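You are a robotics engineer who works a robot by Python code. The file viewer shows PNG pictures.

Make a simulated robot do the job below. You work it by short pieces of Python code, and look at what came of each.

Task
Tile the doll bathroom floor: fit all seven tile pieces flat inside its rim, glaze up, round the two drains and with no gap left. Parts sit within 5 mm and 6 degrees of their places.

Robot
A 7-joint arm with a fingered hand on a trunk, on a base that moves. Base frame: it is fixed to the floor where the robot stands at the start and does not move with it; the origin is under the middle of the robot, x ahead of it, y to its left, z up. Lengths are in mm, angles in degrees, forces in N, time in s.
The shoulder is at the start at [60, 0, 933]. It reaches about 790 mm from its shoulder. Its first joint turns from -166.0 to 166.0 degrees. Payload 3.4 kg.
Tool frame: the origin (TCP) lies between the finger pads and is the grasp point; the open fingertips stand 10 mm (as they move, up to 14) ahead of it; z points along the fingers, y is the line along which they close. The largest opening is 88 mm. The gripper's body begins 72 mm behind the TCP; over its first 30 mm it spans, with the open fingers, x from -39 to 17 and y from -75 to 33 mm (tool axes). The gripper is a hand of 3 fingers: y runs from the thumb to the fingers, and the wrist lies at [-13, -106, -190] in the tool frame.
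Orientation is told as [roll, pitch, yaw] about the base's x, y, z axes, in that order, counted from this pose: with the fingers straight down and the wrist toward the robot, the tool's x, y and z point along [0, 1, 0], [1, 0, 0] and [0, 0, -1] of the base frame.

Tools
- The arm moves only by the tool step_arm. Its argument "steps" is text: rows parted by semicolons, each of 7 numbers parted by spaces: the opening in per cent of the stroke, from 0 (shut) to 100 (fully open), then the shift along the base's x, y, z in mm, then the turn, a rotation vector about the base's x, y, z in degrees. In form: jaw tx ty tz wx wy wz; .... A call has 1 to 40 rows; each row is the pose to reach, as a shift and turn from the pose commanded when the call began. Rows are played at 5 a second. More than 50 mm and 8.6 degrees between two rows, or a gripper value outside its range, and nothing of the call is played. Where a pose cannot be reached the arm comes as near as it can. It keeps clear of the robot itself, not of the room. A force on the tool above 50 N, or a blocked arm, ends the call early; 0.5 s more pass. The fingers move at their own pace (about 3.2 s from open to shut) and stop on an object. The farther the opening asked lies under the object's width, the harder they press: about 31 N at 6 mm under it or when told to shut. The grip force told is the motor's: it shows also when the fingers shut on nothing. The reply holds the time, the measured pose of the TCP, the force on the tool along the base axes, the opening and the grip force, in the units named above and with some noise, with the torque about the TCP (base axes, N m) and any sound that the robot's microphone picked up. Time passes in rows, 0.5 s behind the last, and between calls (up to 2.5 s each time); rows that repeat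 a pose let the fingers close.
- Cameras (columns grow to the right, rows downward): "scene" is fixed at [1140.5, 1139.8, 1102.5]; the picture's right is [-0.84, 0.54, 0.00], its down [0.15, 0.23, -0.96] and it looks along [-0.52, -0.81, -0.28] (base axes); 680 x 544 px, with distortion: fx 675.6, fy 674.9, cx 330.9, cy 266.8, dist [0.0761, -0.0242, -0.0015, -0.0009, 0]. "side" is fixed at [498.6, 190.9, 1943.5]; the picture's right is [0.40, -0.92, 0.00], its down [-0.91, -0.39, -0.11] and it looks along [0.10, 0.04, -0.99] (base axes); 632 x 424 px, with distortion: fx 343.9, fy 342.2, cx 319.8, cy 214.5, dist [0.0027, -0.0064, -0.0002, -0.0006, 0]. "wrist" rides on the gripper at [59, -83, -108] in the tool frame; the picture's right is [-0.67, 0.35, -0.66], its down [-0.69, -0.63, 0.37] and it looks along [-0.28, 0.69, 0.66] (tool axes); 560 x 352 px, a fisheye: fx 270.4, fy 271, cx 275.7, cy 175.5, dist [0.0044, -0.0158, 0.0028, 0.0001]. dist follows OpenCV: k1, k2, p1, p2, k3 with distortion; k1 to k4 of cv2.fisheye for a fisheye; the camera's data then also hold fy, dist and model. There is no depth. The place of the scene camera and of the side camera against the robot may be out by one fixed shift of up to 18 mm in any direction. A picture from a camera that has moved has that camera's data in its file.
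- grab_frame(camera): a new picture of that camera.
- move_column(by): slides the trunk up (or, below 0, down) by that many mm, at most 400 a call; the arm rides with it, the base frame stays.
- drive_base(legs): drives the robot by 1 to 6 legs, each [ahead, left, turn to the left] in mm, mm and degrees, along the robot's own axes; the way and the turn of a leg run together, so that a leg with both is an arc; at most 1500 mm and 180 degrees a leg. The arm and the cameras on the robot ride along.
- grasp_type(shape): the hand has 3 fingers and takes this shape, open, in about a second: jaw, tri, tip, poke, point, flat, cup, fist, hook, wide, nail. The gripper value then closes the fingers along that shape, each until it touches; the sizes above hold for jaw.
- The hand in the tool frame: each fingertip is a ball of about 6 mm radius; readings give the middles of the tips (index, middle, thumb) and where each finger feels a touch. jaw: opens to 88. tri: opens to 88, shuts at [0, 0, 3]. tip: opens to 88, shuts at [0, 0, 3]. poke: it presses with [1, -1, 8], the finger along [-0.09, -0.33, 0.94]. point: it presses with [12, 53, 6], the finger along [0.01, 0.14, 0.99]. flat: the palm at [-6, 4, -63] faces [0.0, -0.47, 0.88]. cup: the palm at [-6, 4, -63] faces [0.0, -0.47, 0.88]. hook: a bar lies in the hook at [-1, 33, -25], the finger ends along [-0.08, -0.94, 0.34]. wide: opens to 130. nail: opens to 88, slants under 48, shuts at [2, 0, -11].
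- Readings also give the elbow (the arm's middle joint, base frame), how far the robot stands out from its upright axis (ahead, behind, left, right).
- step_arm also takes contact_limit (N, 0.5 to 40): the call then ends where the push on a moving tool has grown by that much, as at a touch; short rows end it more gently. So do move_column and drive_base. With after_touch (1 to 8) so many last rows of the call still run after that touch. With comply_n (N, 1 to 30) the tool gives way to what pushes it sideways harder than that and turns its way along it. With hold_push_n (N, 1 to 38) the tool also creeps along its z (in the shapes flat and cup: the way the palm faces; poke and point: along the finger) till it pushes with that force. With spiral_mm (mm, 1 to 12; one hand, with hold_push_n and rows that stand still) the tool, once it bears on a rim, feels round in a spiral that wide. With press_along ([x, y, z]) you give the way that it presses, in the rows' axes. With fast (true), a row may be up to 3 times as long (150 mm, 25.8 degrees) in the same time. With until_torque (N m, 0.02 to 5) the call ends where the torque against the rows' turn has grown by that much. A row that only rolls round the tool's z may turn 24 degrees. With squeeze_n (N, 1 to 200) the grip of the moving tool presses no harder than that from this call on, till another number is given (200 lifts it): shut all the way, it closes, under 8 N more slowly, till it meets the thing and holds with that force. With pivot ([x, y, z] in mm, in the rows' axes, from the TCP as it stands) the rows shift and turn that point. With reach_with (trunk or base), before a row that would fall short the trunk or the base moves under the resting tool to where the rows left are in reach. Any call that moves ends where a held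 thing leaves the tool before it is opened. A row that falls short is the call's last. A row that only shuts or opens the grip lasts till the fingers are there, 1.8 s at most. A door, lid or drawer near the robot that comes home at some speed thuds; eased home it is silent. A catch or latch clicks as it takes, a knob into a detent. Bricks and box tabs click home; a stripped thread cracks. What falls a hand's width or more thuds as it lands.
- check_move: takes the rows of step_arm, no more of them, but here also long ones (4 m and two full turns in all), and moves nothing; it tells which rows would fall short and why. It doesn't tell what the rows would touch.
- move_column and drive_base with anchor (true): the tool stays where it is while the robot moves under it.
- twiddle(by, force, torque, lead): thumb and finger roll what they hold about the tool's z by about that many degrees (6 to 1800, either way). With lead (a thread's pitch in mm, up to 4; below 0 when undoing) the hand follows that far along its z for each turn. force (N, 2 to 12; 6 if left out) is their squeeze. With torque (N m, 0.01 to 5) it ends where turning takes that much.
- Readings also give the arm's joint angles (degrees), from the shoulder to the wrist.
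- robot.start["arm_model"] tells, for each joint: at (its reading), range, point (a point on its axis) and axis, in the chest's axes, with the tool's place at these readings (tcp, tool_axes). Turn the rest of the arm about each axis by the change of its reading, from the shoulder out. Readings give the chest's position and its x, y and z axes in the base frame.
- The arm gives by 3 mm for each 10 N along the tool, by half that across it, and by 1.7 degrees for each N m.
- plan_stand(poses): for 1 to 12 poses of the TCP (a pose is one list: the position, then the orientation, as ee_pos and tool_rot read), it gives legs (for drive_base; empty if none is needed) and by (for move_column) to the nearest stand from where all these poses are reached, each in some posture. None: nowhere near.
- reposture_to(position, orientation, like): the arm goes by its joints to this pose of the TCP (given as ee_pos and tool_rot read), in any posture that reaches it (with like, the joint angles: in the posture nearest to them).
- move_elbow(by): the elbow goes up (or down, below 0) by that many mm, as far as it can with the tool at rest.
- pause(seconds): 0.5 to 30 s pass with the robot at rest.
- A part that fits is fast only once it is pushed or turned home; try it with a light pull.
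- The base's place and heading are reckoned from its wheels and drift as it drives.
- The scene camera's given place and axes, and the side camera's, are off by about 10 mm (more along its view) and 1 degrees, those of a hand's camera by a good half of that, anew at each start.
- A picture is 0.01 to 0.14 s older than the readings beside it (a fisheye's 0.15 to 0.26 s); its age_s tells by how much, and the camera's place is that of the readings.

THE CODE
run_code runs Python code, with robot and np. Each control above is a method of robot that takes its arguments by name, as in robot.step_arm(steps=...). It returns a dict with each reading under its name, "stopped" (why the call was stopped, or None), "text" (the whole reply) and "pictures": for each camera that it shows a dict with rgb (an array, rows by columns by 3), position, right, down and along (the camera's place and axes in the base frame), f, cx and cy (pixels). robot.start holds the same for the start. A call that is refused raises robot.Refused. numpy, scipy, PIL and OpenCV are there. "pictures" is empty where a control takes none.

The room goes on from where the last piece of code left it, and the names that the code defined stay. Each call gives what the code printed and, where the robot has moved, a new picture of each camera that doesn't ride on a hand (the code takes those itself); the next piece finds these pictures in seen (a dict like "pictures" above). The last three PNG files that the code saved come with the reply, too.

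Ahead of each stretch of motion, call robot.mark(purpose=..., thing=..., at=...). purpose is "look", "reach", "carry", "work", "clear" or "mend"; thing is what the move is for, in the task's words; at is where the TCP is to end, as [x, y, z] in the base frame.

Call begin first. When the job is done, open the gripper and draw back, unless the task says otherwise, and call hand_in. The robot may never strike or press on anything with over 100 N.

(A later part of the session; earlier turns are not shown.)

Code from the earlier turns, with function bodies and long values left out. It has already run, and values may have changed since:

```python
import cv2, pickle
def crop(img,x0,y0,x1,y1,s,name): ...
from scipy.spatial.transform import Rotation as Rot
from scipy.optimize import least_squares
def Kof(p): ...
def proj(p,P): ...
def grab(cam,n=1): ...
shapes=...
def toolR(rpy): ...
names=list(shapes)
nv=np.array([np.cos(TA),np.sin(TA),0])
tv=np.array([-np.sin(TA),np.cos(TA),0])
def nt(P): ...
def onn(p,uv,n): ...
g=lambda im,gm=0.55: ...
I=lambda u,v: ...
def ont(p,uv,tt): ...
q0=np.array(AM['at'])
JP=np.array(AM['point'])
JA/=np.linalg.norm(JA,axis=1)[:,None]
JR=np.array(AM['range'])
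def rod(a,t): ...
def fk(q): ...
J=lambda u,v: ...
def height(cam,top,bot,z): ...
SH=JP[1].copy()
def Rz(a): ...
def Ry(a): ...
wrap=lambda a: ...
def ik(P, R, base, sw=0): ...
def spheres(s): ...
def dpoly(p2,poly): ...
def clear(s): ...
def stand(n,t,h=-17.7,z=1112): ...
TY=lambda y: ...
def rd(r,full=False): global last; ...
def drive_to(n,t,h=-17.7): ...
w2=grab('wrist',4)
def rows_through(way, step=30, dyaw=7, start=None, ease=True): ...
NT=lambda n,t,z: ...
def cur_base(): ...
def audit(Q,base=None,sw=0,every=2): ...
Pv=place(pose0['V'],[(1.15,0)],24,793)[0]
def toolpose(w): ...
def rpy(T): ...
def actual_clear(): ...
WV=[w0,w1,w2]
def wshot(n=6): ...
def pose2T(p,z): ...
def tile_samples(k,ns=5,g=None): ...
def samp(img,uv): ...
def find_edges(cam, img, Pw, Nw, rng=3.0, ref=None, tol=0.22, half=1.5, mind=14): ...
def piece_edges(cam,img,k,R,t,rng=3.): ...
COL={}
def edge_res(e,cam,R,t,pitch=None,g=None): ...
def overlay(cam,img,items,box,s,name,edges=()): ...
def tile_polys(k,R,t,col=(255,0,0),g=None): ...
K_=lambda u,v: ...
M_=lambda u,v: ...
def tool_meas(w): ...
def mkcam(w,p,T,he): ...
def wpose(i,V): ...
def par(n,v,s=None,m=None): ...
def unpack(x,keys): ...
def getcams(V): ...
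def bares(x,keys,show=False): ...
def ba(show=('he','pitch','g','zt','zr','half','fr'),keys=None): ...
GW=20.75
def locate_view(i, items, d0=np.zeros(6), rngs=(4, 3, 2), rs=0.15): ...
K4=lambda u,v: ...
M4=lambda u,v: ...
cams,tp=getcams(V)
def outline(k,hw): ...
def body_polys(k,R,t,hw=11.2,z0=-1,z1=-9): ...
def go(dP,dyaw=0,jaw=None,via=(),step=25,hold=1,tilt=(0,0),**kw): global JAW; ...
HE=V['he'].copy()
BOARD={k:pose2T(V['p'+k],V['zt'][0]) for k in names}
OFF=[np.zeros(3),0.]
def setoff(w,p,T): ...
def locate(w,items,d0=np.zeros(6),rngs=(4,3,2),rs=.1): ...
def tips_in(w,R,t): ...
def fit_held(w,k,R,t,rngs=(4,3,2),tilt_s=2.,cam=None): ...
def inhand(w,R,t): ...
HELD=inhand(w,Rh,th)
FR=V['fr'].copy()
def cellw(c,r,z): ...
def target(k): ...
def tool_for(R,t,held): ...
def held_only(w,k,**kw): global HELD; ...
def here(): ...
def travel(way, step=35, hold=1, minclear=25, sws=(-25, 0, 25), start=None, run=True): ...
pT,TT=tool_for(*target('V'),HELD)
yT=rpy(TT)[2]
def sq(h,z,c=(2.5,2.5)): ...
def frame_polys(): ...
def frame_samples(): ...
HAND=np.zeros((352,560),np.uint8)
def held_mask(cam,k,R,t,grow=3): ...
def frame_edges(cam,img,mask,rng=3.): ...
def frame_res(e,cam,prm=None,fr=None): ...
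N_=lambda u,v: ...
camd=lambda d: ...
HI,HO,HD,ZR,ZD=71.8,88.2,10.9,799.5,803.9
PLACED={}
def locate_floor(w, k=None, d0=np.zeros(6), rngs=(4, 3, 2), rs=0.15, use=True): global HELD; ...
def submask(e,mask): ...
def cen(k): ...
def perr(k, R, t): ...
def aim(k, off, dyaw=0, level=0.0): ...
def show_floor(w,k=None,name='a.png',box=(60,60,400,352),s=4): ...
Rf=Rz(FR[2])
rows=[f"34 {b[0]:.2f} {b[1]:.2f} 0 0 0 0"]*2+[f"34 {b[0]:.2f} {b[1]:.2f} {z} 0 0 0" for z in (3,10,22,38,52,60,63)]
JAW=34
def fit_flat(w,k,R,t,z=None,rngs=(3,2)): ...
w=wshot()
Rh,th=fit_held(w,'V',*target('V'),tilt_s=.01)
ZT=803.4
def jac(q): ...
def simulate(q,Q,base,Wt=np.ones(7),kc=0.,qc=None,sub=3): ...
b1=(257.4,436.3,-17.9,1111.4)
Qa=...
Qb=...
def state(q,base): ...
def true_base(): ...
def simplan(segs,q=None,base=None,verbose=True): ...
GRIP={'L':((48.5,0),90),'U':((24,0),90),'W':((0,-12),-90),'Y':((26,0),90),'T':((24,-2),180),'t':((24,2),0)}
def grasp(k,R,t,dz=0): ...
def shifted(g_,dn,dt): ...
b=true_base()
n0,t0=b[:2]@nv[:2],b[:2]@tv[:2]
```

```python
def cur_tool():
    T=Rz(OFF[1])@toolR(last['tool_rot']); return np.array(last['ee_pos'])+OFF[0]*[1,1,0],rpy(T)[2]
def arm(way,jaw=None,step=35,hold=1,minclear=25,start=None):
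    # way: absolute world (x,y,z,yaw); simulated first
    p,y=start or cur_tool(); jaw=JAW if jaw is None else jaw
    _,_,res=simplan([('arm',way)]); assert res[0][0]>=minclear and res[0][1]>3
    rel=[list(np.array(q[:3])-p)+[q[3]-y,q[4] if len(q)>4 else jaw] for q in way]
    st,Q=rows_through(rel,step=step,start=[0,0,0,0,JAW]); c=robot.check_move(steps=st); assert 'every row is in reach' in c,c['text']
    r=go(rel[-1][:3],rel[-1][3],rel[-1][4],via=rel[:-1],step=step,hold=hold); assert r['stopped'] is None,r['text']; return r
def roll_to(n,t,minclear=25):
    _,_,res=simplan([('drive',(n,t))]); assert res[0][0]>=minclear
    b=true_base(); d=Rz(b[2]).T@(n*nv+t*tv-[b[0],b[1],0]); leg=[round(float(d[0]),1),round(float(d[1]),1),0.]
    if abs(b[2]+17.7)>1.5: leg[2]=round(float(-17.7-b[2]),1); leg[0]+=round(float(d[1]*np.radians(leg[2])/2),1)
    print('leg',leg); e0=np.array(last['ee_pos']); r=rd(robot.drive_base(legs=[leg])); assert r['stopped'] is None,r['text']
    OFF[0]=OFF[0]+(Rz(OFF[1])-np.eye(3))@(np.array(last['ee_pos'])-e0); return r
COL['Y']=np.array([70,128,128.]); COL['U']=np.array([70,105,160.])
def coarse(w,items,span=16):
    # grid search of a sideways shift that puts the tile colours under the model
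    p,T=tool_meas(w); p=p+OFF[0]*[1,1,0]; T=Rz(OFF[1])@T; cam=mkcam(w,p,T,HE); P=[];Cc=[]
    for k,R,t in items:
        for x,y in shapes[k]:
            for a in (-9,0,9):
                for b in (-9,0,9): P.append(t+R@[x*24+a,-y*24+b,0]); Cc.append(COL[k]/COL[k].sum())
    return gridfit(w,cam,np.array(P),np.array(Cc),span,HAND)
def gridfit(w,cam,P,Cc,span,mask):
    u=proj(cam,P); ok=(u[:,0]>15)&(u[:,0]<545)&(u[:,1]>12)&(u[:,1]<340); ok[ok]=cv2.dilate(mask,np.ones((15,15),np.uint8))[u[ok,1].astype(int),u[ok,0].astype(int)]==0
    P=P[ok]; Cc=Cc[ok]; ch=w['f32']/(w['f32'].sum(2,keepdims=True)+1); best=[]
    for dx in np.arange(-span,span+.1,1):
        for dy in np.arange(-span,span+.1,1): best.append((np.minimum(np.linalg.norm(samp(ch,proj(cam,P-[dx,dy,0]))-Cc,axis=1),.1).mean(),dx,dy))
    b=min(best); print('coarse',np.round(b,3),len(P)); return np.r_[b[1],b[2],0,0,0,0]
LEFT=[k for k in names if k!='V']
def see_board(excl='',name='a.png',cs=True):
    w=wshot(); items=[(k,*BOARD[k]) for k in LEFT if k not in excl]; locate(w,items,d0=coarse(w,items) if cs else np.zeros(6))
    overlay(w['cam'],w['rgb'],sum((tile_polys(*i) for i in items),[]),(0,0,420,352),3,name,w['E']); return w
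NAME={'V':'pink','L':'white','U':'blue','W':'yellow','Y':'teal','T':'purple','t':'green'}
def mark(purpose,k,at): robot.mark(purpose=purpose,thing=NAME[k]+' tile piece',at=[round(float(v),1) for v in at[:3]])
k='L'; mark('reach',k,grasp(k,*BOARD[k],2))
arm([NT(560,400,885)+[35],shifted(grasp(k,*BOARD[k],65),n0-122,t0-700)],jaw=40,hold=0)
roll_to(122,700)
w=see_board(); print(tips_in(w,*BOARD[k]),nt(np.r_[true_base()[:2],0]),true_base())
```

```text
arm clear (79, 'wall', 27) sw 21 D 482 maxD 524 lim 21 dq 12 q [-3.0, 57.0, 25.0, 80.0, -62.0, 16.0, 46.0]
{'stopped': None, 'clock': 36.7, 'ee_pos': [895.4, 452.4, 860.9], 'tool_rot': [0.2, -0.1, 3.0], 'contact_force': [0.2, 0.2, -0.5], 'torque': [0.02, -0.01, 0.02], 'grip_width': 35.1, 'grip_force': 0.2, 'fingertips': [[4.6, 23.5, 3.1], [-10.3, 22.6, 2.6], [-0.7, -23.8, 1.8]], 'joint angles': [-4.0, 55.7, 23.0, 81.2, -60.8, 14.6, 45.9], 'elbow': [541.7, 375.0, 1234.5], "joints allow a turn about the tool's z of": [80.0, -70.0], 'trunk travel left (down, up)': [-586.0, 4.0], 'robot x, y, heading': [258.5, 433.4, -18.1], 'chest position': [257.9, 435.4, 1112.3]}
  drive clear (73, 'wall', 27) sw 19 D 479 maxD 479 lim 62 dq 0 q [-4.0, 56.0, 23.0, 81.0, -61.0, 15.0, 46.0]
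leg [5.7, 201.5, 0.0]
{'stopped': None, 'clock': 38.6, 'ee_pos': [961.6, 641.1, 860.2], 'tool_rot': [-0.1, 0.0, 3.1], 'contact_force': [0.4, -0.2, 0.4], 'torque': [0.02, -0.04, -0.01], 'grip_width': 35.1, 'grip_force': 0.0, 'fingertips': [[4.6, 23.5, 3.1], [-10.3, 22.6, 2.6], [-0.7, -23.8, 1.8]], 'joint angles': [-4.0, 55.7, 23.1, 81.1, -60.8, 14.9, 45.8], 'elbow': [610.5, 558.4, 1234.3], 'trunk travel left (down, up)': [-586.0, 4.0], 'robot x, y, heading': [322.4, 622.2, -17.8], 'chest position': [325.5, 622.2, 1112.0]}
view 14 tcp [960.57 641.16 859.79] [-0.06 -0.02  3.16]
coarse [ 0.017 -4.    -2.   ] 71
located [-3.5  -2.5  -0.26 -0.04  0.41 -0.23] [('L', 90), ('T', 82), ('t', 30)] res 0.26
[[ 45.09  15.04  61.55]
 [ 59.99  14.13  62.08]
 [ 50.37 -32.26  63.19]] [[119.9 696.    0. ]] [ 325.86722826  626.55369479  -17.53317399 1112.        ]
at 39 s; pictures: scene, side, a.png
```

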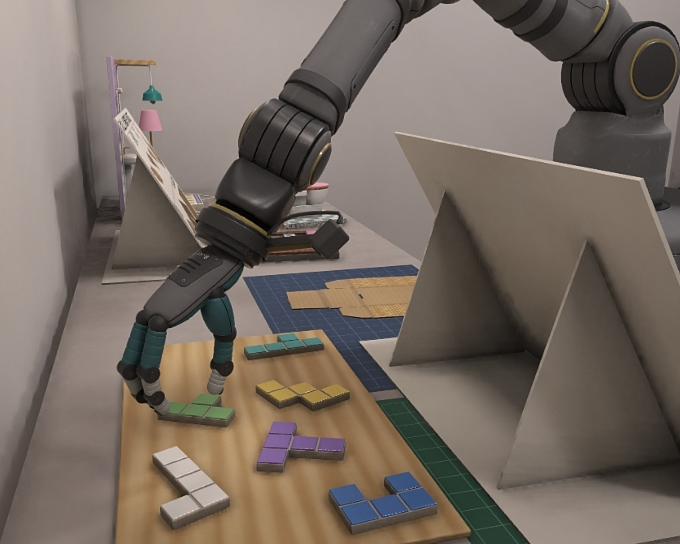

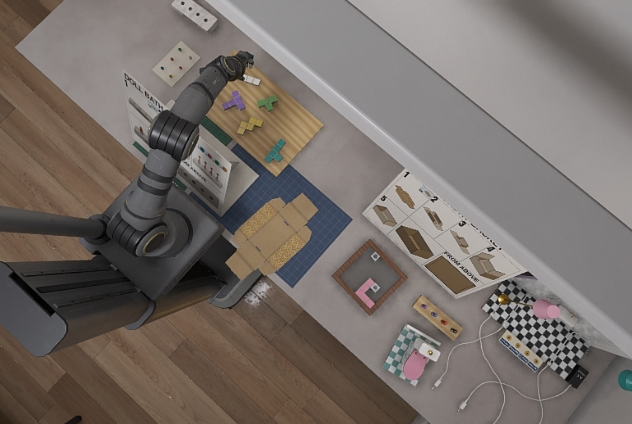

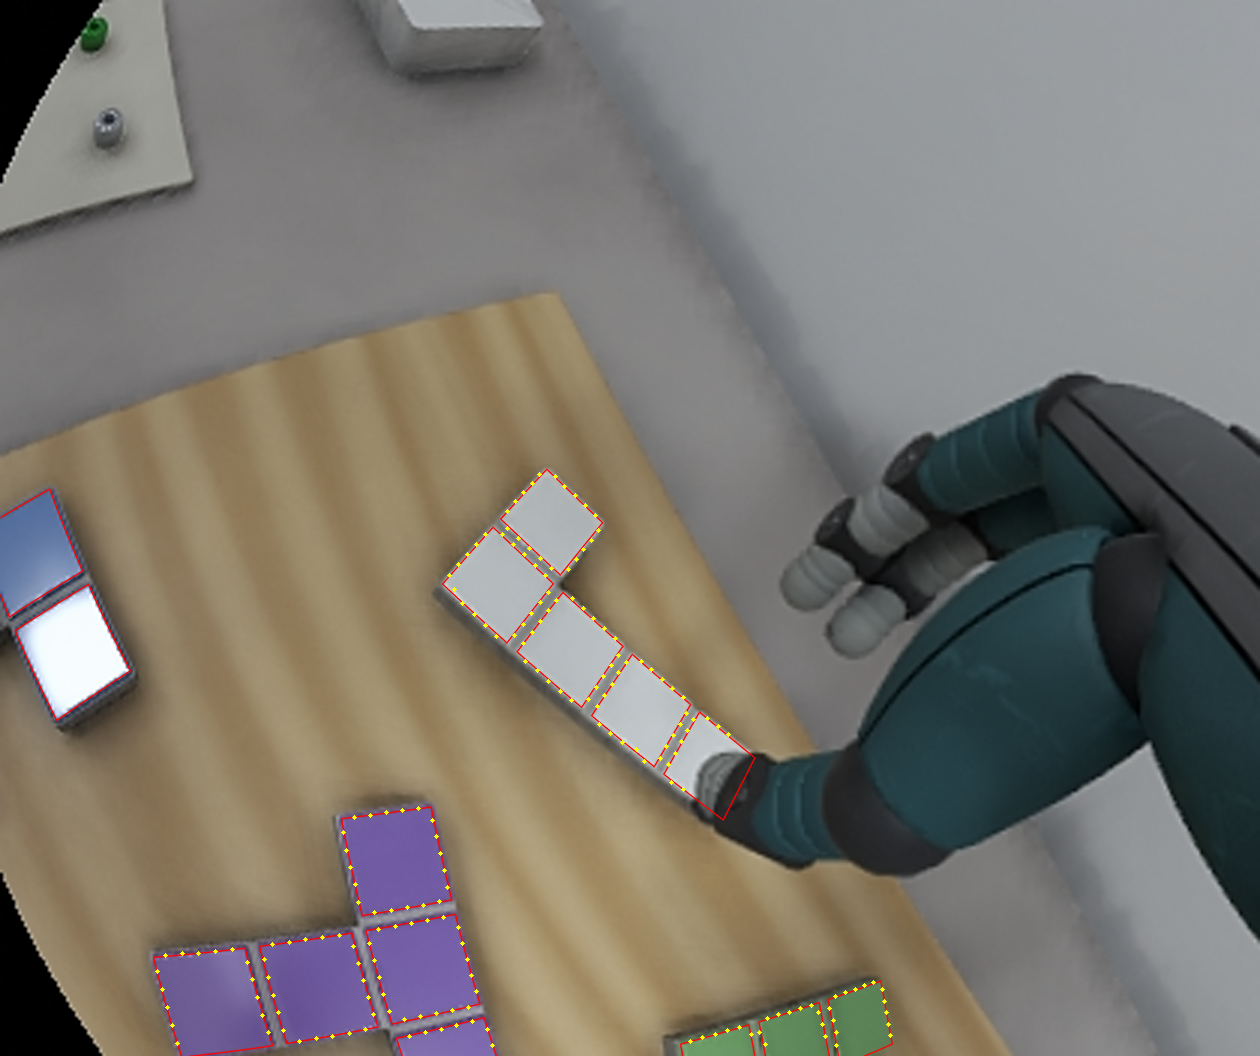

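```python
def descend(k,dz=3.2,jaw=None):
    p,y=here(); g_=grasp(k,*BOARD[k],dz); d=np.array(g_[:3])-p; dy=wrap(g_[3]-y); jaw=JAW if jaw is None else jaw
    _,_,res=simplan([('arm',[g_])]); assert res[0][0]>20
    r=go(d,dy,jaw,via=[list(d*[.95,.95,.6])+[dy,jaw]],step=14,hold=2); assert r['stopped'] is None
    w=see_board(cs=False); BOARD[k]=fit_flat(w,k,*BOARD[k],z=BOARD[k][1][2]); print('tcp in piece',((w['tool'][0]-BOARD[k][1])@BOARD[k][0]).round(2),tips_in(w,*BOARD[k])); return w
def close_on(k,dz,width=22.4,sq=8):
    global JAW,HELD
    p,y=here(); g_=grasp(k,*BOARD[k],dz); d=np.array(g_[:3])-p; print('last correction',d.round(2)); assert np.abs(d).max()<5
    j=width/.88; js=[min(JAW,j+9),j+4]+[j-15]*3
    r=rd(robot.step_arm(steps='; '.join(f"{a:.1f} {d[0]:.2f} {d[1]:.2f} {d[2]:.2f} 0 0 0" for a in js),squeeze_n=sq)); JAW=js[-1]
    w=wshot(); items=[(kk,*BOARD[kk]) for kk in LEFT if kk!=k]
    T=WV[-2]['tool'][1]; w['tool']=(p+d,T); w['cam']=mkcam(w,p+d,T,HE)
    Rh,th=fit_held(w,k,*BOARD[k],rngs=(5,4,3,2)); HELD=inhand(w,Rh,th); print('tcp in piece',((w['tool'][0]-th)@Rh).round(2),tips_in(w,Rh,th))
    overlay(w['cam'],w['rgb'],tile_polys(k,Rh,th),(100,80,380,330),4.5,'a.png',[w['eh']]); scene_crop(w['tool'][0]); return w
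def scene_crop(P,name='b.png',hw=75,hh=50,s=8):
    s_=grab('scene',6); u=proj(cams['sc'],P)[0].astype(int); x0=max(0,u[0]-hw); y0=min(max(0,u[1]-hh),544-2*hh); crop(s_['rgb'],x0,y0,x0+2*hw,y0+2*hh,s,name); WV[-1]['scene']=s_; return s_
w=descend('L'); w=close_on('L',1.9)
```

```text
arm clear (63, 'easel', 14) sw 14 D 497 maxD 497 lim 53 dq 3 q [-10.0, 65.0, 15.0, 74.0, -64.0, 9.0, 52.0]
{'stopped': None, 'clock': 40.5, 'ee_pos': [969.2, 642.9, 797.6], 'tool_rot': [0.0, 0.0, 3.0], 'contact_force': [-0.5, -0.5, 0.2], 'mean force': [-0.08, 0.14, -0.19], 'torque': [-0.01, -0.03, 0.0], 'grip_width': 35.1, 'grip_force': 0.0, 'fingertips': [[4.6, 23.5, 3.1], [-10.3, 22.6, 2.6], [-0.7, -23.8, 1.8]], 'joint angles': [-9.9, 65.5, 15.6, 73.5, -62.6, 9.8, 50.3], 'elbow': [630.3, 579.2, 1193.0], "joints allow a turn about the tool's z of": [70.0, -10.0], 'trunk travel left (down, up)': [-586.0, 4.0], 'robot x, y, heading': [322.4, 622.0, -17.8], 'chest position': [325.4, 621.9, 1112.0]}
view 15 tcp [969.63 642.05 798.68] [ 0.13 -0.01  3.05]
located [0.03 1.73 0.03 0.   0.16 0.32] [('L', 84), ('T', 34)] res 0.29
L flat: moved [-0.13 -0.07 -0.16] n 65 res 0.5 error 
tcp in piece [47.05  0.27  3.26] [[ 42.31  23.73   0.11]
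 [ 57.21  22.92   0.59]
 [ 47.89 -23.53   1.52]]
last correction [-0.19 -1.46 -1.36]
{'stopped': None, 'clock': 42.7, 'ee_pos': [968.7, 640.7, 797.1], 'tool_rot': [0.0, 0.0, 3.0], 'contact_force': [0.1, 0.5, 0.1], 'mean force': [-0.12, 0.15, 0.1], 'torque': [-0.02, -0.02, 0.0], 'grip_width': 20.8, 'grip_force': 7.7, 'fingertips': [[4.7, 15.8, 2.6], [-9.4, 16.7, 3.5], [0.2, -15.8, 2.1]], 'touch': [[5.9, 11.5, 2.7], [-10.1, 10.8, 3.3], [-0.2, -10.8, 2.6]], 'joint angles': [-9.9, 65.5, 15.2, 73.6, -62.6, 9.4, 50.4], 'elbow': [628.3, 576.5, 1189.7], "joints allow a turn about the tool's z of": [70.0, -10.0], 'trunk travel left (down, up)': [-586.0, 4.0], 'robot x, y, heading': [322.4, 622.0, -17.8], 'chest position': [325.4, 621.9, 1112.0]}
view 16 tcp [968.64 639.6  796.79] [-0.06 -0.02  3.12]
held L moved [ 0.33  0.43  1.12 -0.09 -0.17 -1.25] n 78 res 0.36 sd [0.28 0.09 0.34 0.39 0.42 0.28]
tcp in piece [49.02  0.09  0.76] [[ 43.88  15.74  -1.91]
 [ 57.94  17.02  -2.86]
 [ 49.26 -15.72  -1.25]]
at 43 s; pictures: scene, side, a.png, b.png
```

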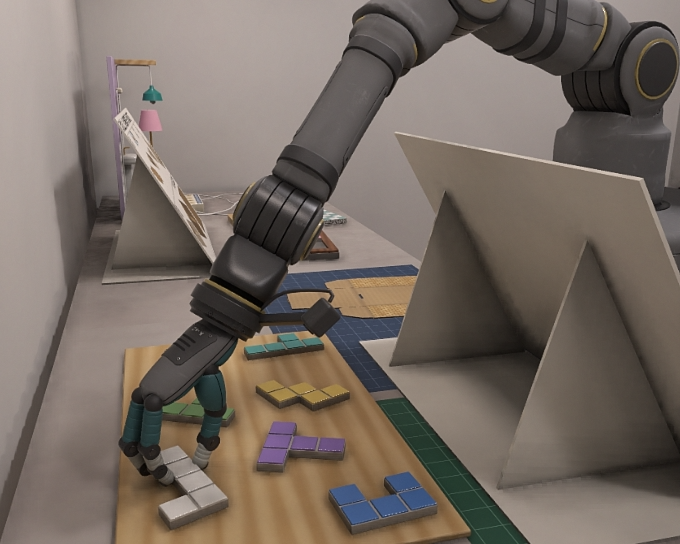

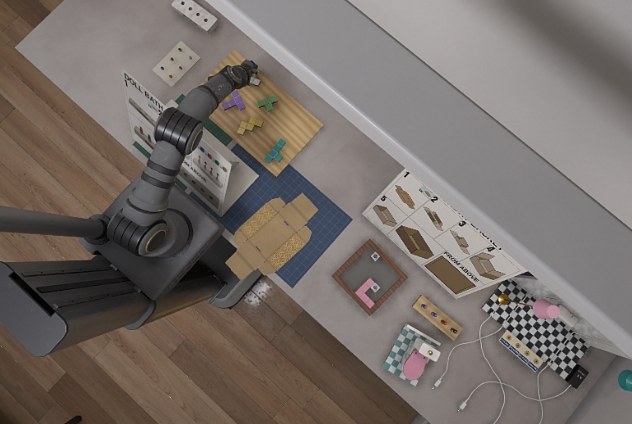

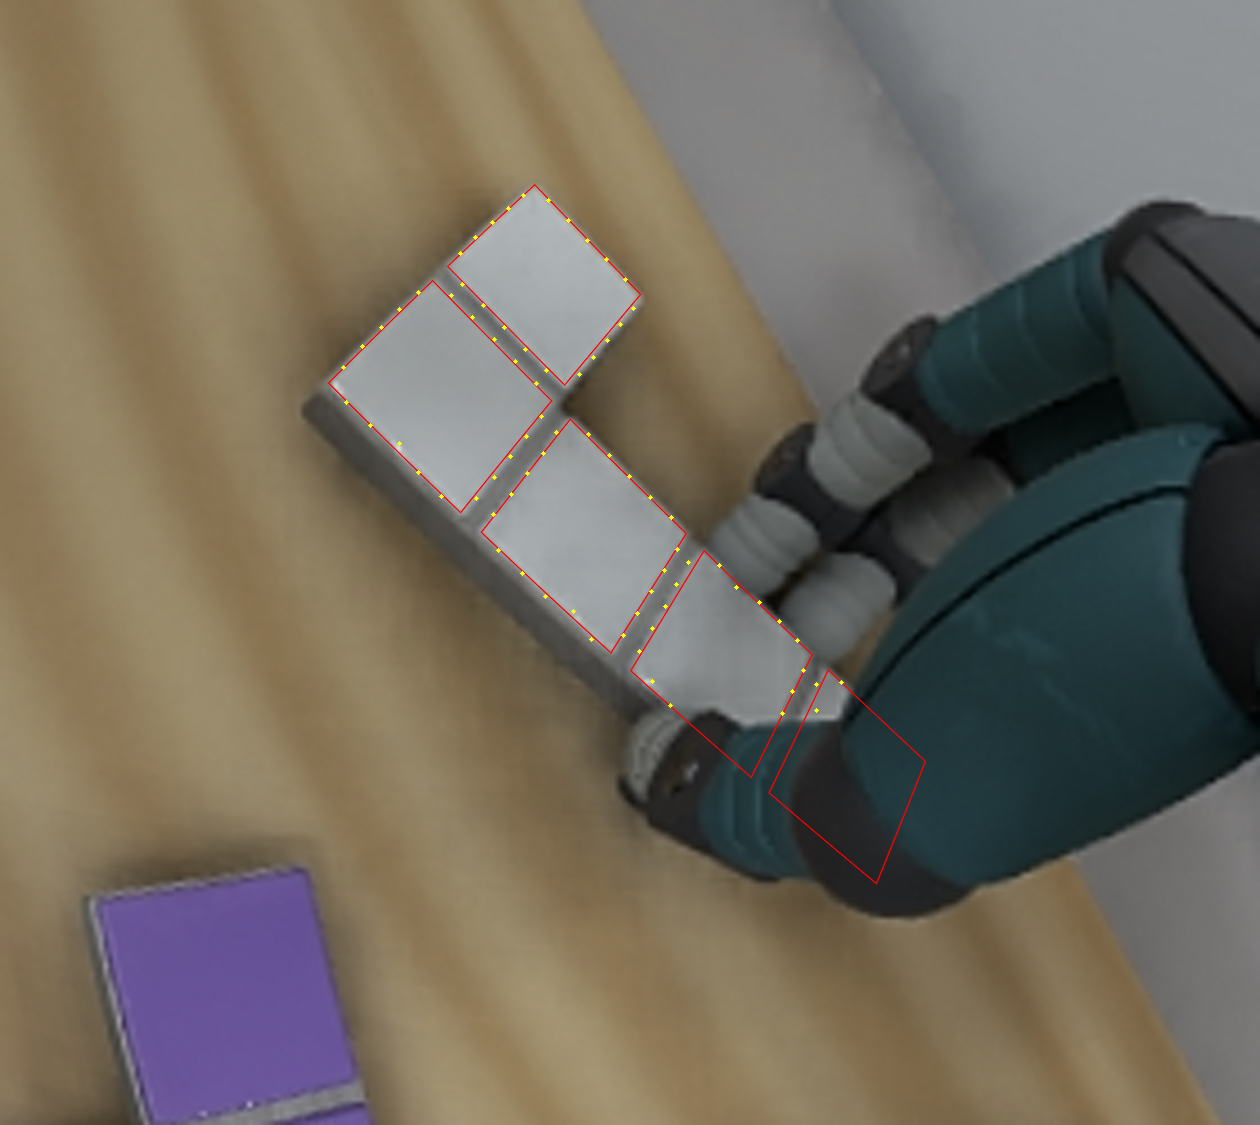

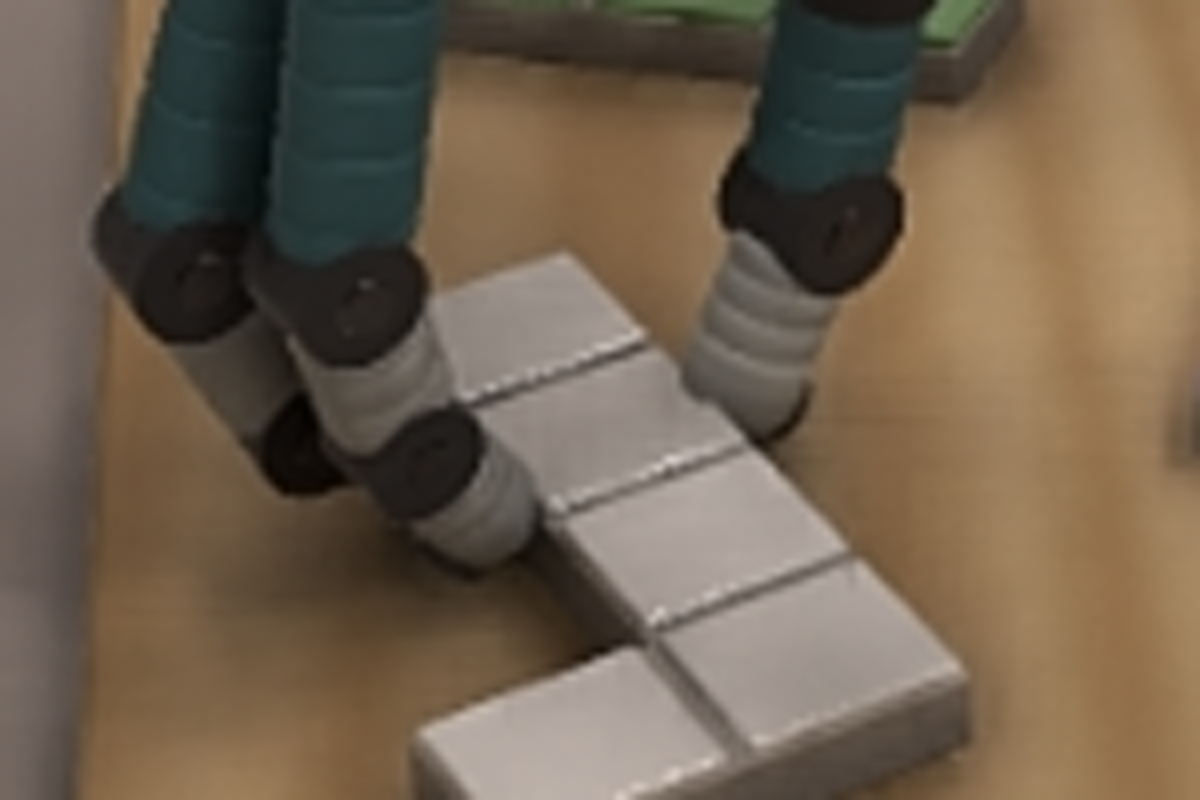

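```python
GK={k:GW for k in names}; GK['L']=21.4
_er=edge_res
def edge_res(e,cam,R,t,pitch=None,g=None): return _er(e,cam,R,t,pitch,g or GK[e['k']])
def fit_held(w,k,R,t,rngs=(4,3,2),tilt_s=2.,cam=None,zs=None):
    cam=cam or w['cam']; c=cen(k); d=np.r_[np.zeros(6),GK[k]]; gp=np.r_[GRIP[k][0],0] if k in GRIP else c
    def pose(d): Rn=Rot.from_rotvec(np.radians(d[3:6])).as_matrix()@R; return Rn,t+R@c+d[:3]-Rn@c
    def zres(d): Rn,tn=pose(d); return (tn+Rn@gp-t-R@gp)[2]/(zs or 100)
    for rng in rngs:
        e=piece_edges(cam,w['f32'],k,*pose(d),rng)
        r=least_squares(lambda d:np.r_[edge_res(e,cam,*pose(d),g=d[6])/.35,d[3:5]/tilt_s,zres(d)],d,loss='soft_l1'); d=r.x
    print('held',k,'moved',d.round(2),'n',len(e['uv']),'res',np.median(np.abs(r.fun)*.35).round(2),'sd',np.sqrt(np.diag(np.linalg.inv(r.jac.T@r.jac))).round(2))
    w['eh']=e; return pose(d)
w=WV[16]; Rh,th=fit_held(w,'L',*BOARD['L'],rngs=(5,4,3,2),tilt_s=.2); HELD=inhand(w,Rh,th); print(((w['tool'][0]-th)@Rh).round(2))
k='L'
for dn,dt,dz,dy in [(-15,-10,70,10),(-30,-10,70,20),(-30,0,70,30)]:
    print(dn,dt,dz,dy); a=shifted(grasp(k,*BOARD[k],dz),dn,dt); a[3]+=dy
    simplan([('arm',[grasp(k,*BOARD[k],25),a]),('drive',(122,400)),('arm',[NT(560,330,875)+[45],grasp(k,*target(k),40)]),('arm',[grasp(k,*target(k),3)])])
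```

```text
held L moved [ 1.05  0.25  0.07  0.1   0.14 -1.36 21.43] n 78 res 0.1 sd [0.17 0.05 0.2  0.17 0.2  0.14 0.07]
[48.82 -0.6   1.85]
-15 -10 70 10
  arm clear (67, 'easel', 14) sw 29 D 472 maxD 496 lim 54 dq 9 q [7.0, 57.0, 34.0, 84.0, -60.0, 15.0, 29.0]
  drive clear (86, 'wall', 27) sw 29 D 472 maxD 472 lim 61 dq 0 q [7.0, 57.0, 34.0, 84.0, -60.0, 15.0, 29.0]
  arm clear (58, 'bottles', 28) sw 77 D 516 maxD 516 lim 26 dq 11 q [89.0, 89.0, 74.0, 66.0, -48.0, 89.0, -113.0]
  arm clear (36, 'bottles', 28) sw 77 D 523 maxD 523 lim 25 dq 1 q [88.0, 93.0, 72.0, 63.0, -50.0, 87.0, -116.0]
-30 -10 70 20
  arm clear (68, 'easel', 14) sw 39 D 466 maxD 496 lim 54 dq 12 q [16.0, 61.0, 45.0, 86.0, -59.0, 18.0, 12.0]
  drive clear (88, 'easel', 15) sw 39 D 466 maxD 466 lim 57 dq 0 q [16.0, 61.0, 45.0, 86.0, -59.0, 18.0, 12.0]
  arm clear (58, 'bottles', 28) sw 76 D 516 maxD 516 lim 26 dq 9 q [89.0, 89.0, 74.0, 66.0, -48.0, 89.0, -113.0]
  arm clear (36, 'bottles', 28) sw 76 D 523 maxD 523 lim 25 dq 1 q [88.0, 93.0, 72.0, 63.0, -50.0, 87.0, -116.0]
-30 0 70 30
  arm clear (67, 'easel', 14) sw 51 D 479 maxD 496 lim 49 dq 12 q [20.0, 69.0, 56.0, 81.0, -57.0, 25.0, -7.0]
  drive clear (82, 'easel', 13) sw 51 D 479 maxD 479 lim 49 dq 0 q [20.0, 69.0, 56.0, 81.0, -57.0, 25.0, -7.0]
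  arm clear (58, 'bottles', 28) sw 76 D 516 maxD 516 lim 26 dq 8 q [89.0, 89.0, 73.0, 66.0, -47.0, 89.0, -113.0]
  arm clear (36, 'bottles', 28) sw 76 D 523 maxD 523 lim 25 dq 1 q [87.0, 93.0, 71.0, 63.0, -49.0, 87.0, -116.0]
at 43 s; pictures: none, as the robot has not moved
```

```python
def gripped(width=22.4): return last['grip_force']>4 and abs(last['grip_width']-width)<5
def coarse_floor(w,k,span=14):
    p,T=tool_meas(w); p=p+OFF[0]*[1,1,0]; T=Rz(OFF[1])@T; cam=mkcam(w,p,T,HE); P=[];Cc=[]; Rf=Rz(FR[2])
    for nrm in ([1,0,0],[-1,0,0],[0,1,0],[0,-1,0]):
        nrm=np.array(nrm,float); tg=np.array([-nrm[1],nrm[0],0])
        for s in np.linspace(-66,66,12):
            for o,c in ((73.5,1),(77,1),(83,1),(86.5,1),(90,0),(94,0)): P.append(np.r_[FR[:2],ZR]+Rf@(nrm*o+tg*s)); Cc.append([.42,.32,.26] if c else [.335,.333,.332])
    mask=HAND|held_mask(cam,k,T@HELD[0],p+T@HELD[1]) if k else HAND
    return gridfit(w,cam,np.array(P),np.array(Cc),span,mask)
def see_floor(k,cs=False,box=(40,40,400,352)):
    w=wshot(); locate_floor(w,k,d0=coarse_floor(w,k) if cs else np.zeros(6)); show_floor(w,k,box=box,s=3.7); crop(g(w['f32'],.7),*box,3.7,'b.png'); scene_crop(np.r_[FR[:2],815],'c.png',65,40,10); return w
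k='L'; LEFT.remove(k); pT,TT=tool_for(*target(k),HELD); mark('carry',k,pT)
a=shifted(grasp(k,*BOARD[k],70),-15,-10); a[3]+=10
arm([grasp(k,*BOARD[k],25),a],step=14,hold=0,start=here()); assert gripped()
w=wshot(); Rh,th=held_only(w,k); print(((w['tool'][0]-th)@Rh).round(2)); assert np.degrees(np.arccos(Rh[2,2]))<6
roll_to(122,400); assert gripped()
pT,TT=tool_for(*target(k),HELD); yT=rpy(TT)[2]
arm([NT(560,330,875)+[45],list(pT+NT(4,20,55))+[yT-1],list(pT+[0,0,38])+[yT]])
w=see_floor(k,True)
```

```text
arm clear (67, 'easel', 14) sw 29 D 472 maxD 496 lim 54 dq 9 q [7.0, 57.0, 34.0, 84.0, -60.0, 15.0, 29.0]
{'stopped': None, 'clock': 45.0, 'ee_pos': [951.9, 635.5, 865.7], 'tool_rot': [0.0, -0.1, 12.6], 'contact_force': [-0.4, 0.3, -0.3], 'torque': [-0.03, 0.03, 0.0], 'grip_width': 19.3, 'grip_force': 7.7, 'fingertips': [[3.5, 14.4, 3.0], [-9.3, 16.5, 3.3], [-1.2, -16.0, 2.0]], 'touch': [[3.9, 10.4, 2.7], [-9.1, 12.8, 3.5], [-0.9, -10.9, 1.8]], 'joint angles': [6.9, 57.4, 34.8, 83.2, -58.2, 15.6, 26.8], 'elbow': [599.6, 524.3, 1229.9], "joints allow a turn about the tool's z of": [100.0, -60.0], 'trunk travel left (down, up)': [-586.0, 4.0], 'robot x, y, heading': [322.4, 622.0, -17.8], 'chest position': [325.3, 621.8, 1112.0]}
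view 17 tcp [951.8  635.03 866.54] [-0.01 -0.09 12.83]
held L moved [-1.11 -0.58 -0.67 -0.66 -1.01  3.03 21.42] n 78 res 0.12 sd [0.18 0.04 0.21 0.23 0.3  0.16 0.07]
in hand [48.22 -0.69  3.02] piece rpy [  0.94  -0.85 -75.37]
[48.26 -0.39  2.31]
  drive clear (83, 'wall', 27) sw 29 D 474 maxD 474 lim 61 dq 0 q [7.0, 57.0, 35.0, 83.0, -58.0, 16.0, 27.0]
leg [-1.0, -293.9, 0.0]
{'stopped': None, 'clock': 47.1, 'ee_pos': [863.4, 361.0, 865.7], 'tool_rot': [-0.1, 0.0, 13.1], 'contact_force': [0.4, -0.2, -0.1], 'torque': [-0.02, 0.0, 0.0], 'grip_width': 20.1, 'grip_force': 8.8, 'fingertips': [[5.0, 15.6, 3.2], [-9.3, 16.5, 3.3], [-0.2, -15.1, 2.0]], 'touch': [[4.9, 11.3, 3.0], [-9.0, 13.1, 2.3], [0.5, -11.1, 1.9]], 'joint angles': [6.9, 57.6, 34.8, 83.1, -58.2, 15.7, 26.7], 'elbow': [515.6, 244.3, 1228.0], 'trunk travel left (down, up)': [-586.0, 4.0], 'robot x, y, heading': [238.4, 341.1, -17.7], 'chest position': [234.6, 342.6, 1112.6]}
  arm clear (58, 'bottles', 28) sw 77 D 516 maxD 516 lim 26 dq 11 q [90.0, 89.0, 74.0, 67.0, -48.0, 89.0, -112.0]
{'stopped': None, 'clock': 52.3, 'ee_pos': [483.6, -64.6, 843.6], 'tool_rot': [0.1, 0.1, 65.4], 'contact_force': [0.3, 0.9, -0.1], 'torque': [-0.04, 0.03, 0.0], 'grip_width': 19.9, 'grip_force': 8.2, 'fingertips': [[5.0, 15.6, 3.2], [-10.1, 16.0, 2.7], [-0.5, -15.8, 2.0]], 'touch': [[4.9, 12.0, 2.5], [-10.4, 12.4, 3.2], [-0.7, -10.4, 2.7]], 'joint angles': [88.1, 89.5, 73.6, 63.8, -47.2, 88.9, -112.9], 'elbow': [252.2, 63.4, 1105.7], "joints allow a turn about the tool's z of": [320.0, -70.0], 'trunk travel left (down, up)': [-586.0, 4.0], 'robot x, y, heading': [238.5, 341.3, -17.7], 'chest position': [234.5, 340.1, 1113.1]}
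view 18 tcp [483.13 -65.85 844.75] [ 0.04  0.01 65.29]
coarse [0.018 3.    0.   ] 172
held L moved [ 0.48  1.07 -0.4  -1.76 -0.7  -2.61 21.24] n 77 res 0.14 sd [0.12 0.15 0.22 0.24 0.3  0.19 0.07]
floor [ 2.49  0.41 -1.   -0.07 -0.01 -0.09] 86 [('V', 65)] res 0.18 sd [0.17 0.13 0.28 0.08 0.11 0.07]
L error [-1.13  1.89 36.86  2.16 -0.62 -2.53]
at 52 s; pictures: scene, side, a.png, b.png, c.png
```

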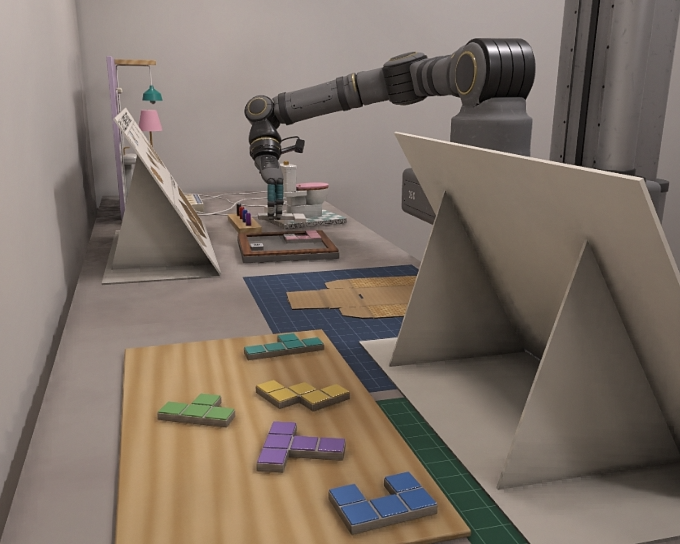

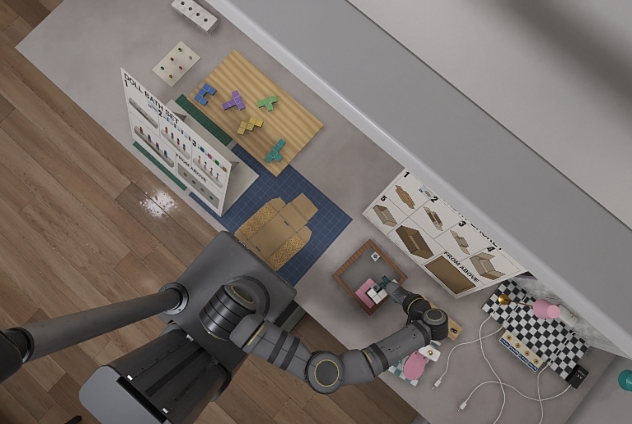

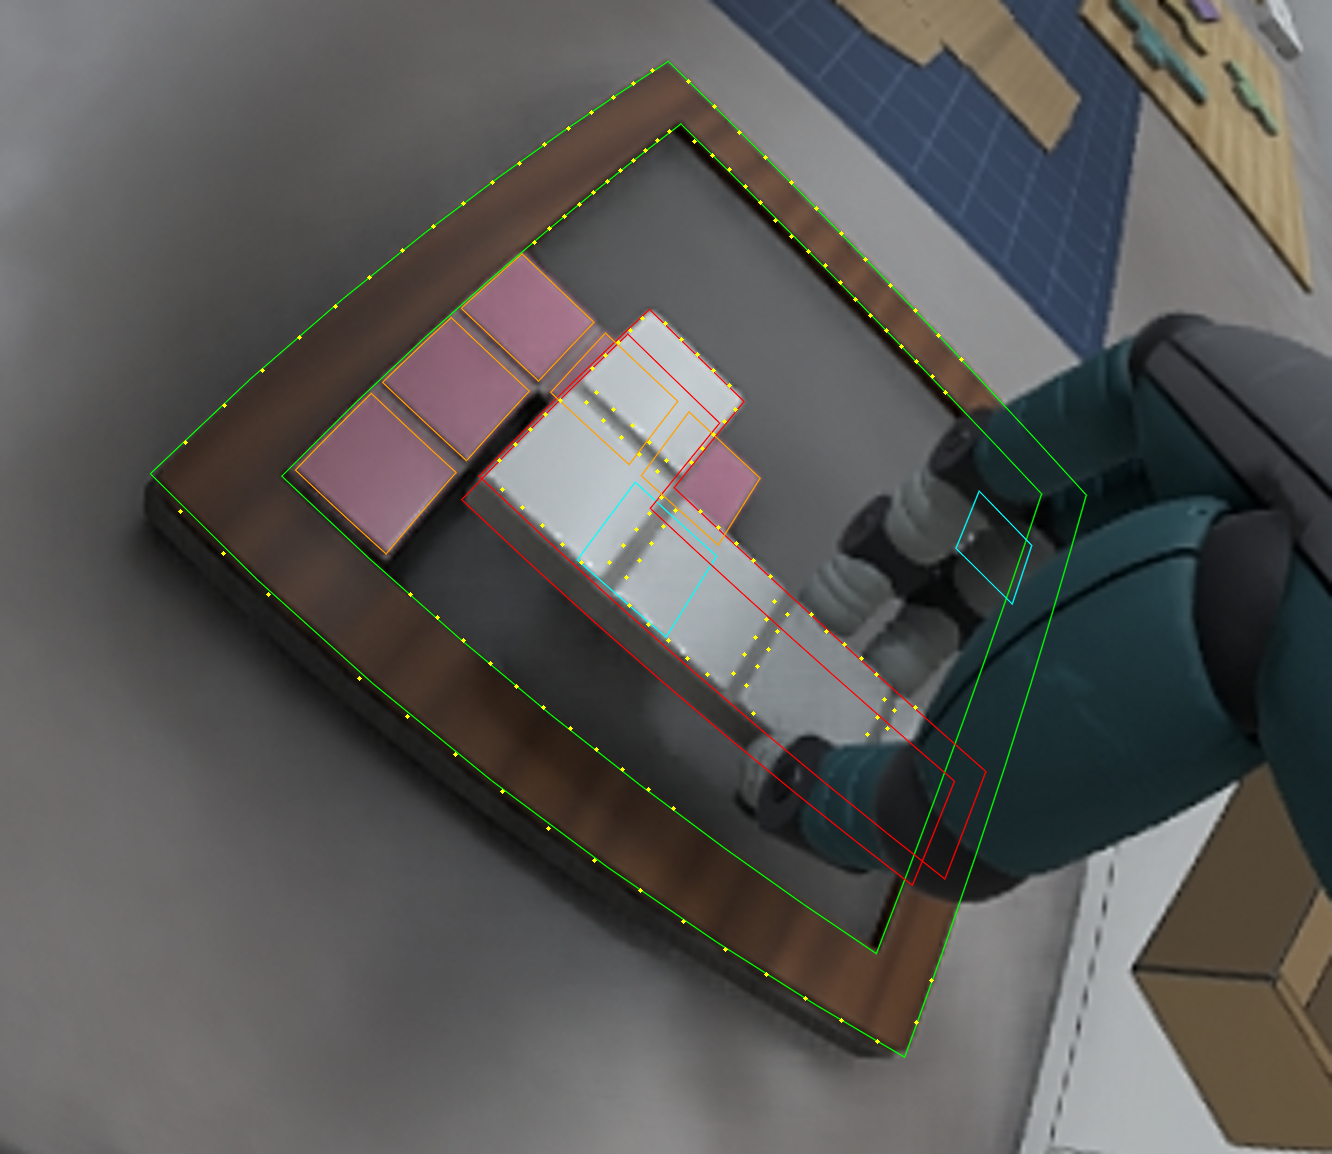

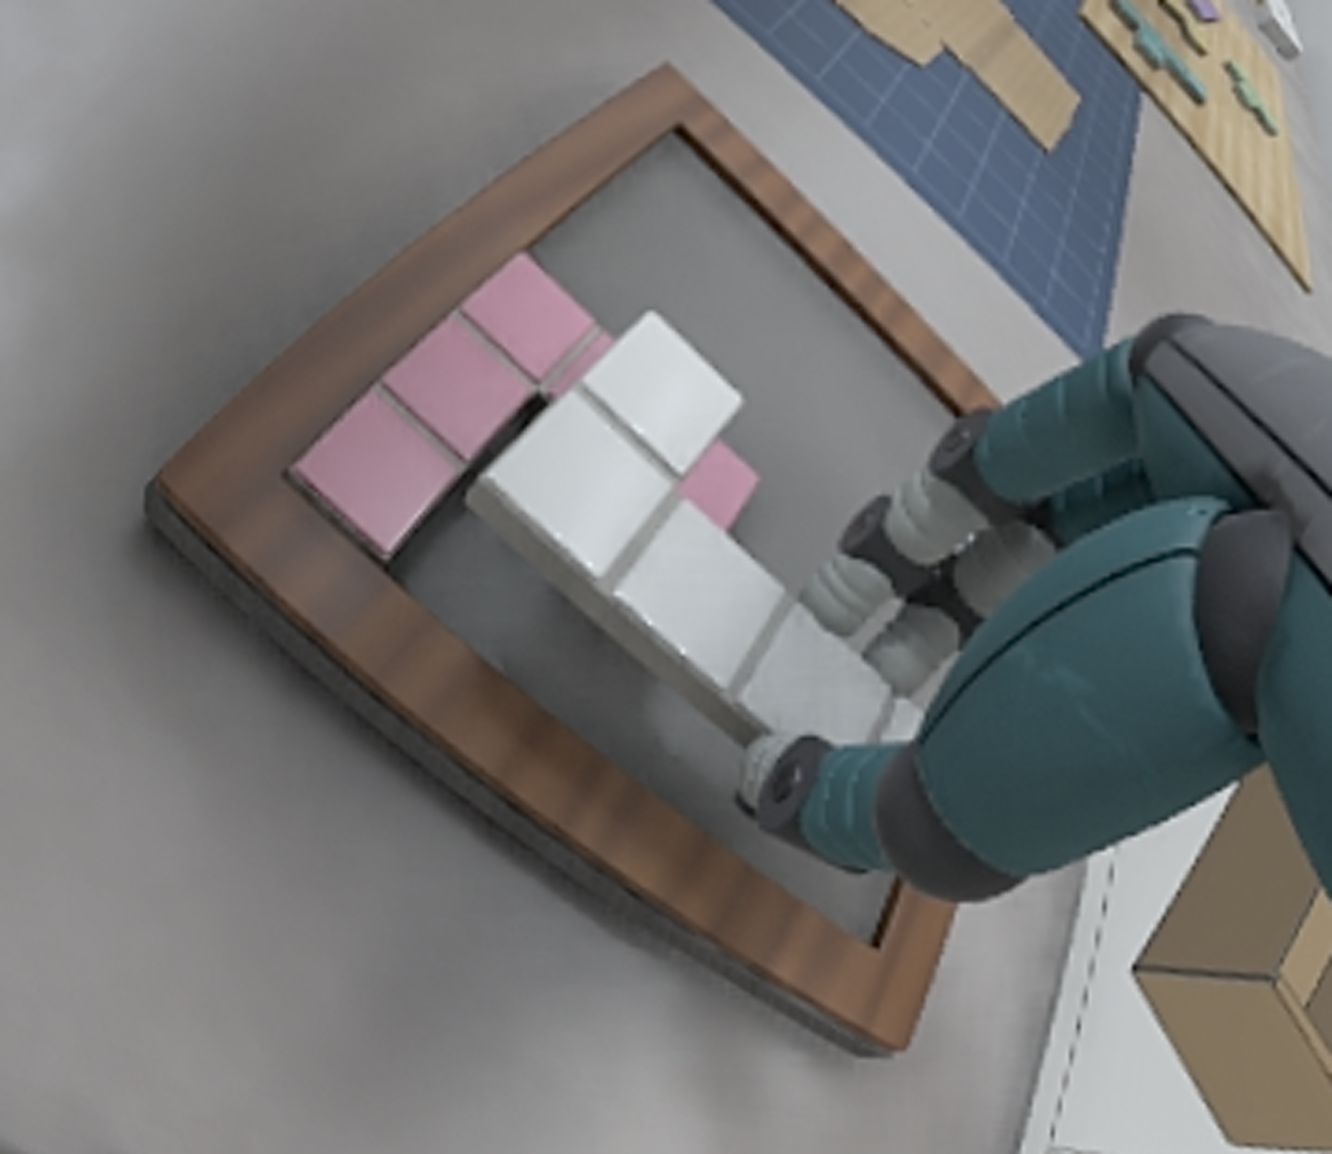

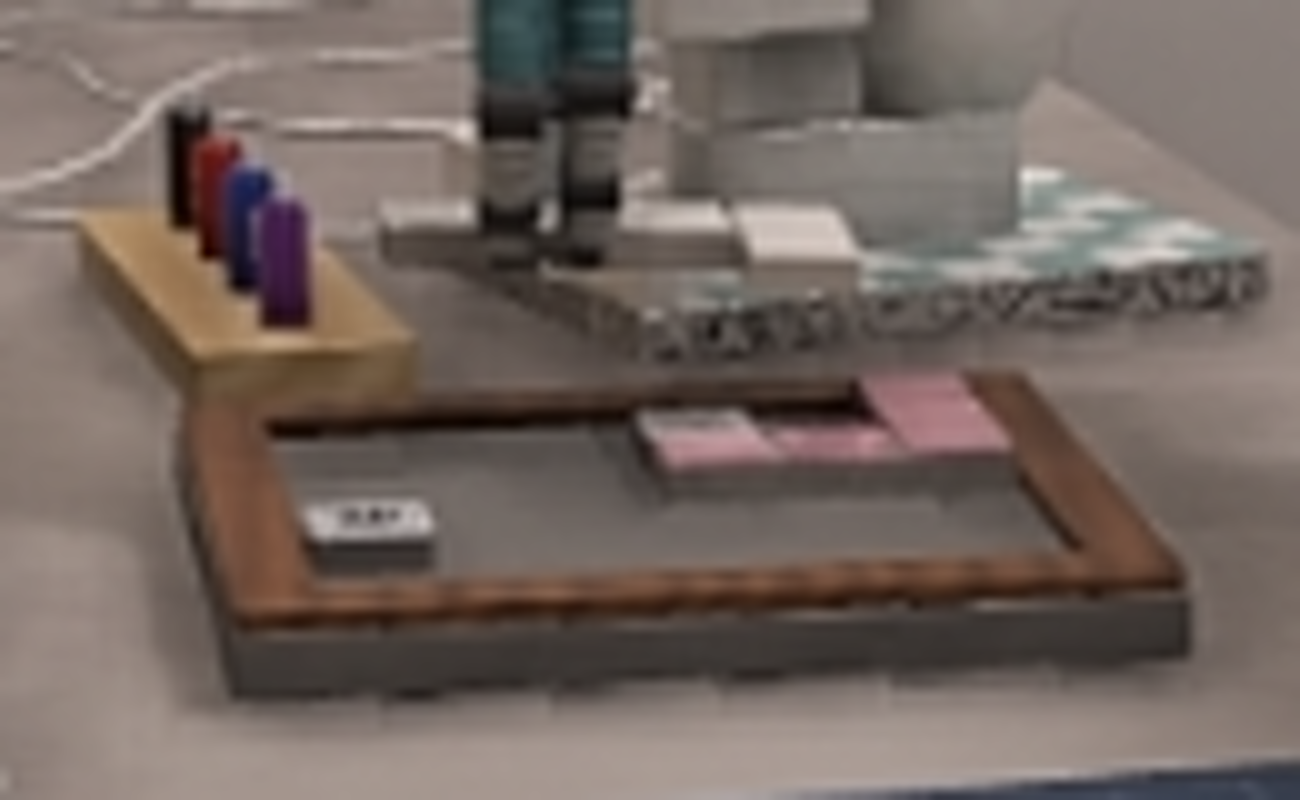

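```python
dP,dy,tl=aim('L',[-.3,-.4,12],level=.7); print(dP,dy,tl)
go(dP,dy,via=[list(dP*[.9,.9,.5])+[dy,JAW]],step=10,hold=3,tilt=tl)
w=see_floor('L',box=(50,40,400,352))
```

```text
[ -1.79656796   0.77108197 -25.41785441] 2.534528704656631 [0.98843793 1.22464914]
{'stopped': None, 'clock': 54.1, 'ee_pos': [481.0, -63.6, 818.5], 'tool_rot': [1.5, -0.3, 67.8], 'contact_force': [0.1, 0.2, -0.3], 'mean force': [0.18, 0.09, -0.33], 'torque': [-0.03, 0.01, 0.01], 'grip_width': 20.2, 'grip_force': 8.0, 'fingertips': [[5.0, 15.6, 3.2], [-10.1, 16.0, 2.7], [-0.5, -15.8, 2.0]], 'touch': [[4.7, 11.9, 3.4], [-10.1, 11.7, 2.9], [-0.6, -11.6, 1.9]], 'joint angles': [85.0, 92.0, 71.3, 59.2, -48.1, 90.2, -116.7], 'elbow': [268.2, 64.5, 1093.5], "joints allow a turn about the tool's z of": [320.0, -70.0], 'trunk travel left (down, up)': [-586.0, 4.0], 'robot x, y, heading': [238.5, 341.3, -17.7], 'chest position': [234.5, 340.1, 1113.1]}
view 19 tcp [481.14 -64.18 818.58] [ 1.46 -0.51 67.95]
held L moved [ 0.16  0.17 -0.27  0.11 -0.08  0.14 21.2 ] n 78 res 0.09 sd [0.11 0.16 0.23 0.24 0.3  0.18 0.07]
floor [-0.6   1.04  0.   -0.08 -0.04  0.19] 75 [('V', 67)] res 0.17 sd [0.15 0.15 0.18 0.07 0.11 0.08]
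L error [-1.5  -1.97 12.47  0.82 -0.    0.36]
at 54 s; pictures: scene, side, a.png, b.png, c.png
```

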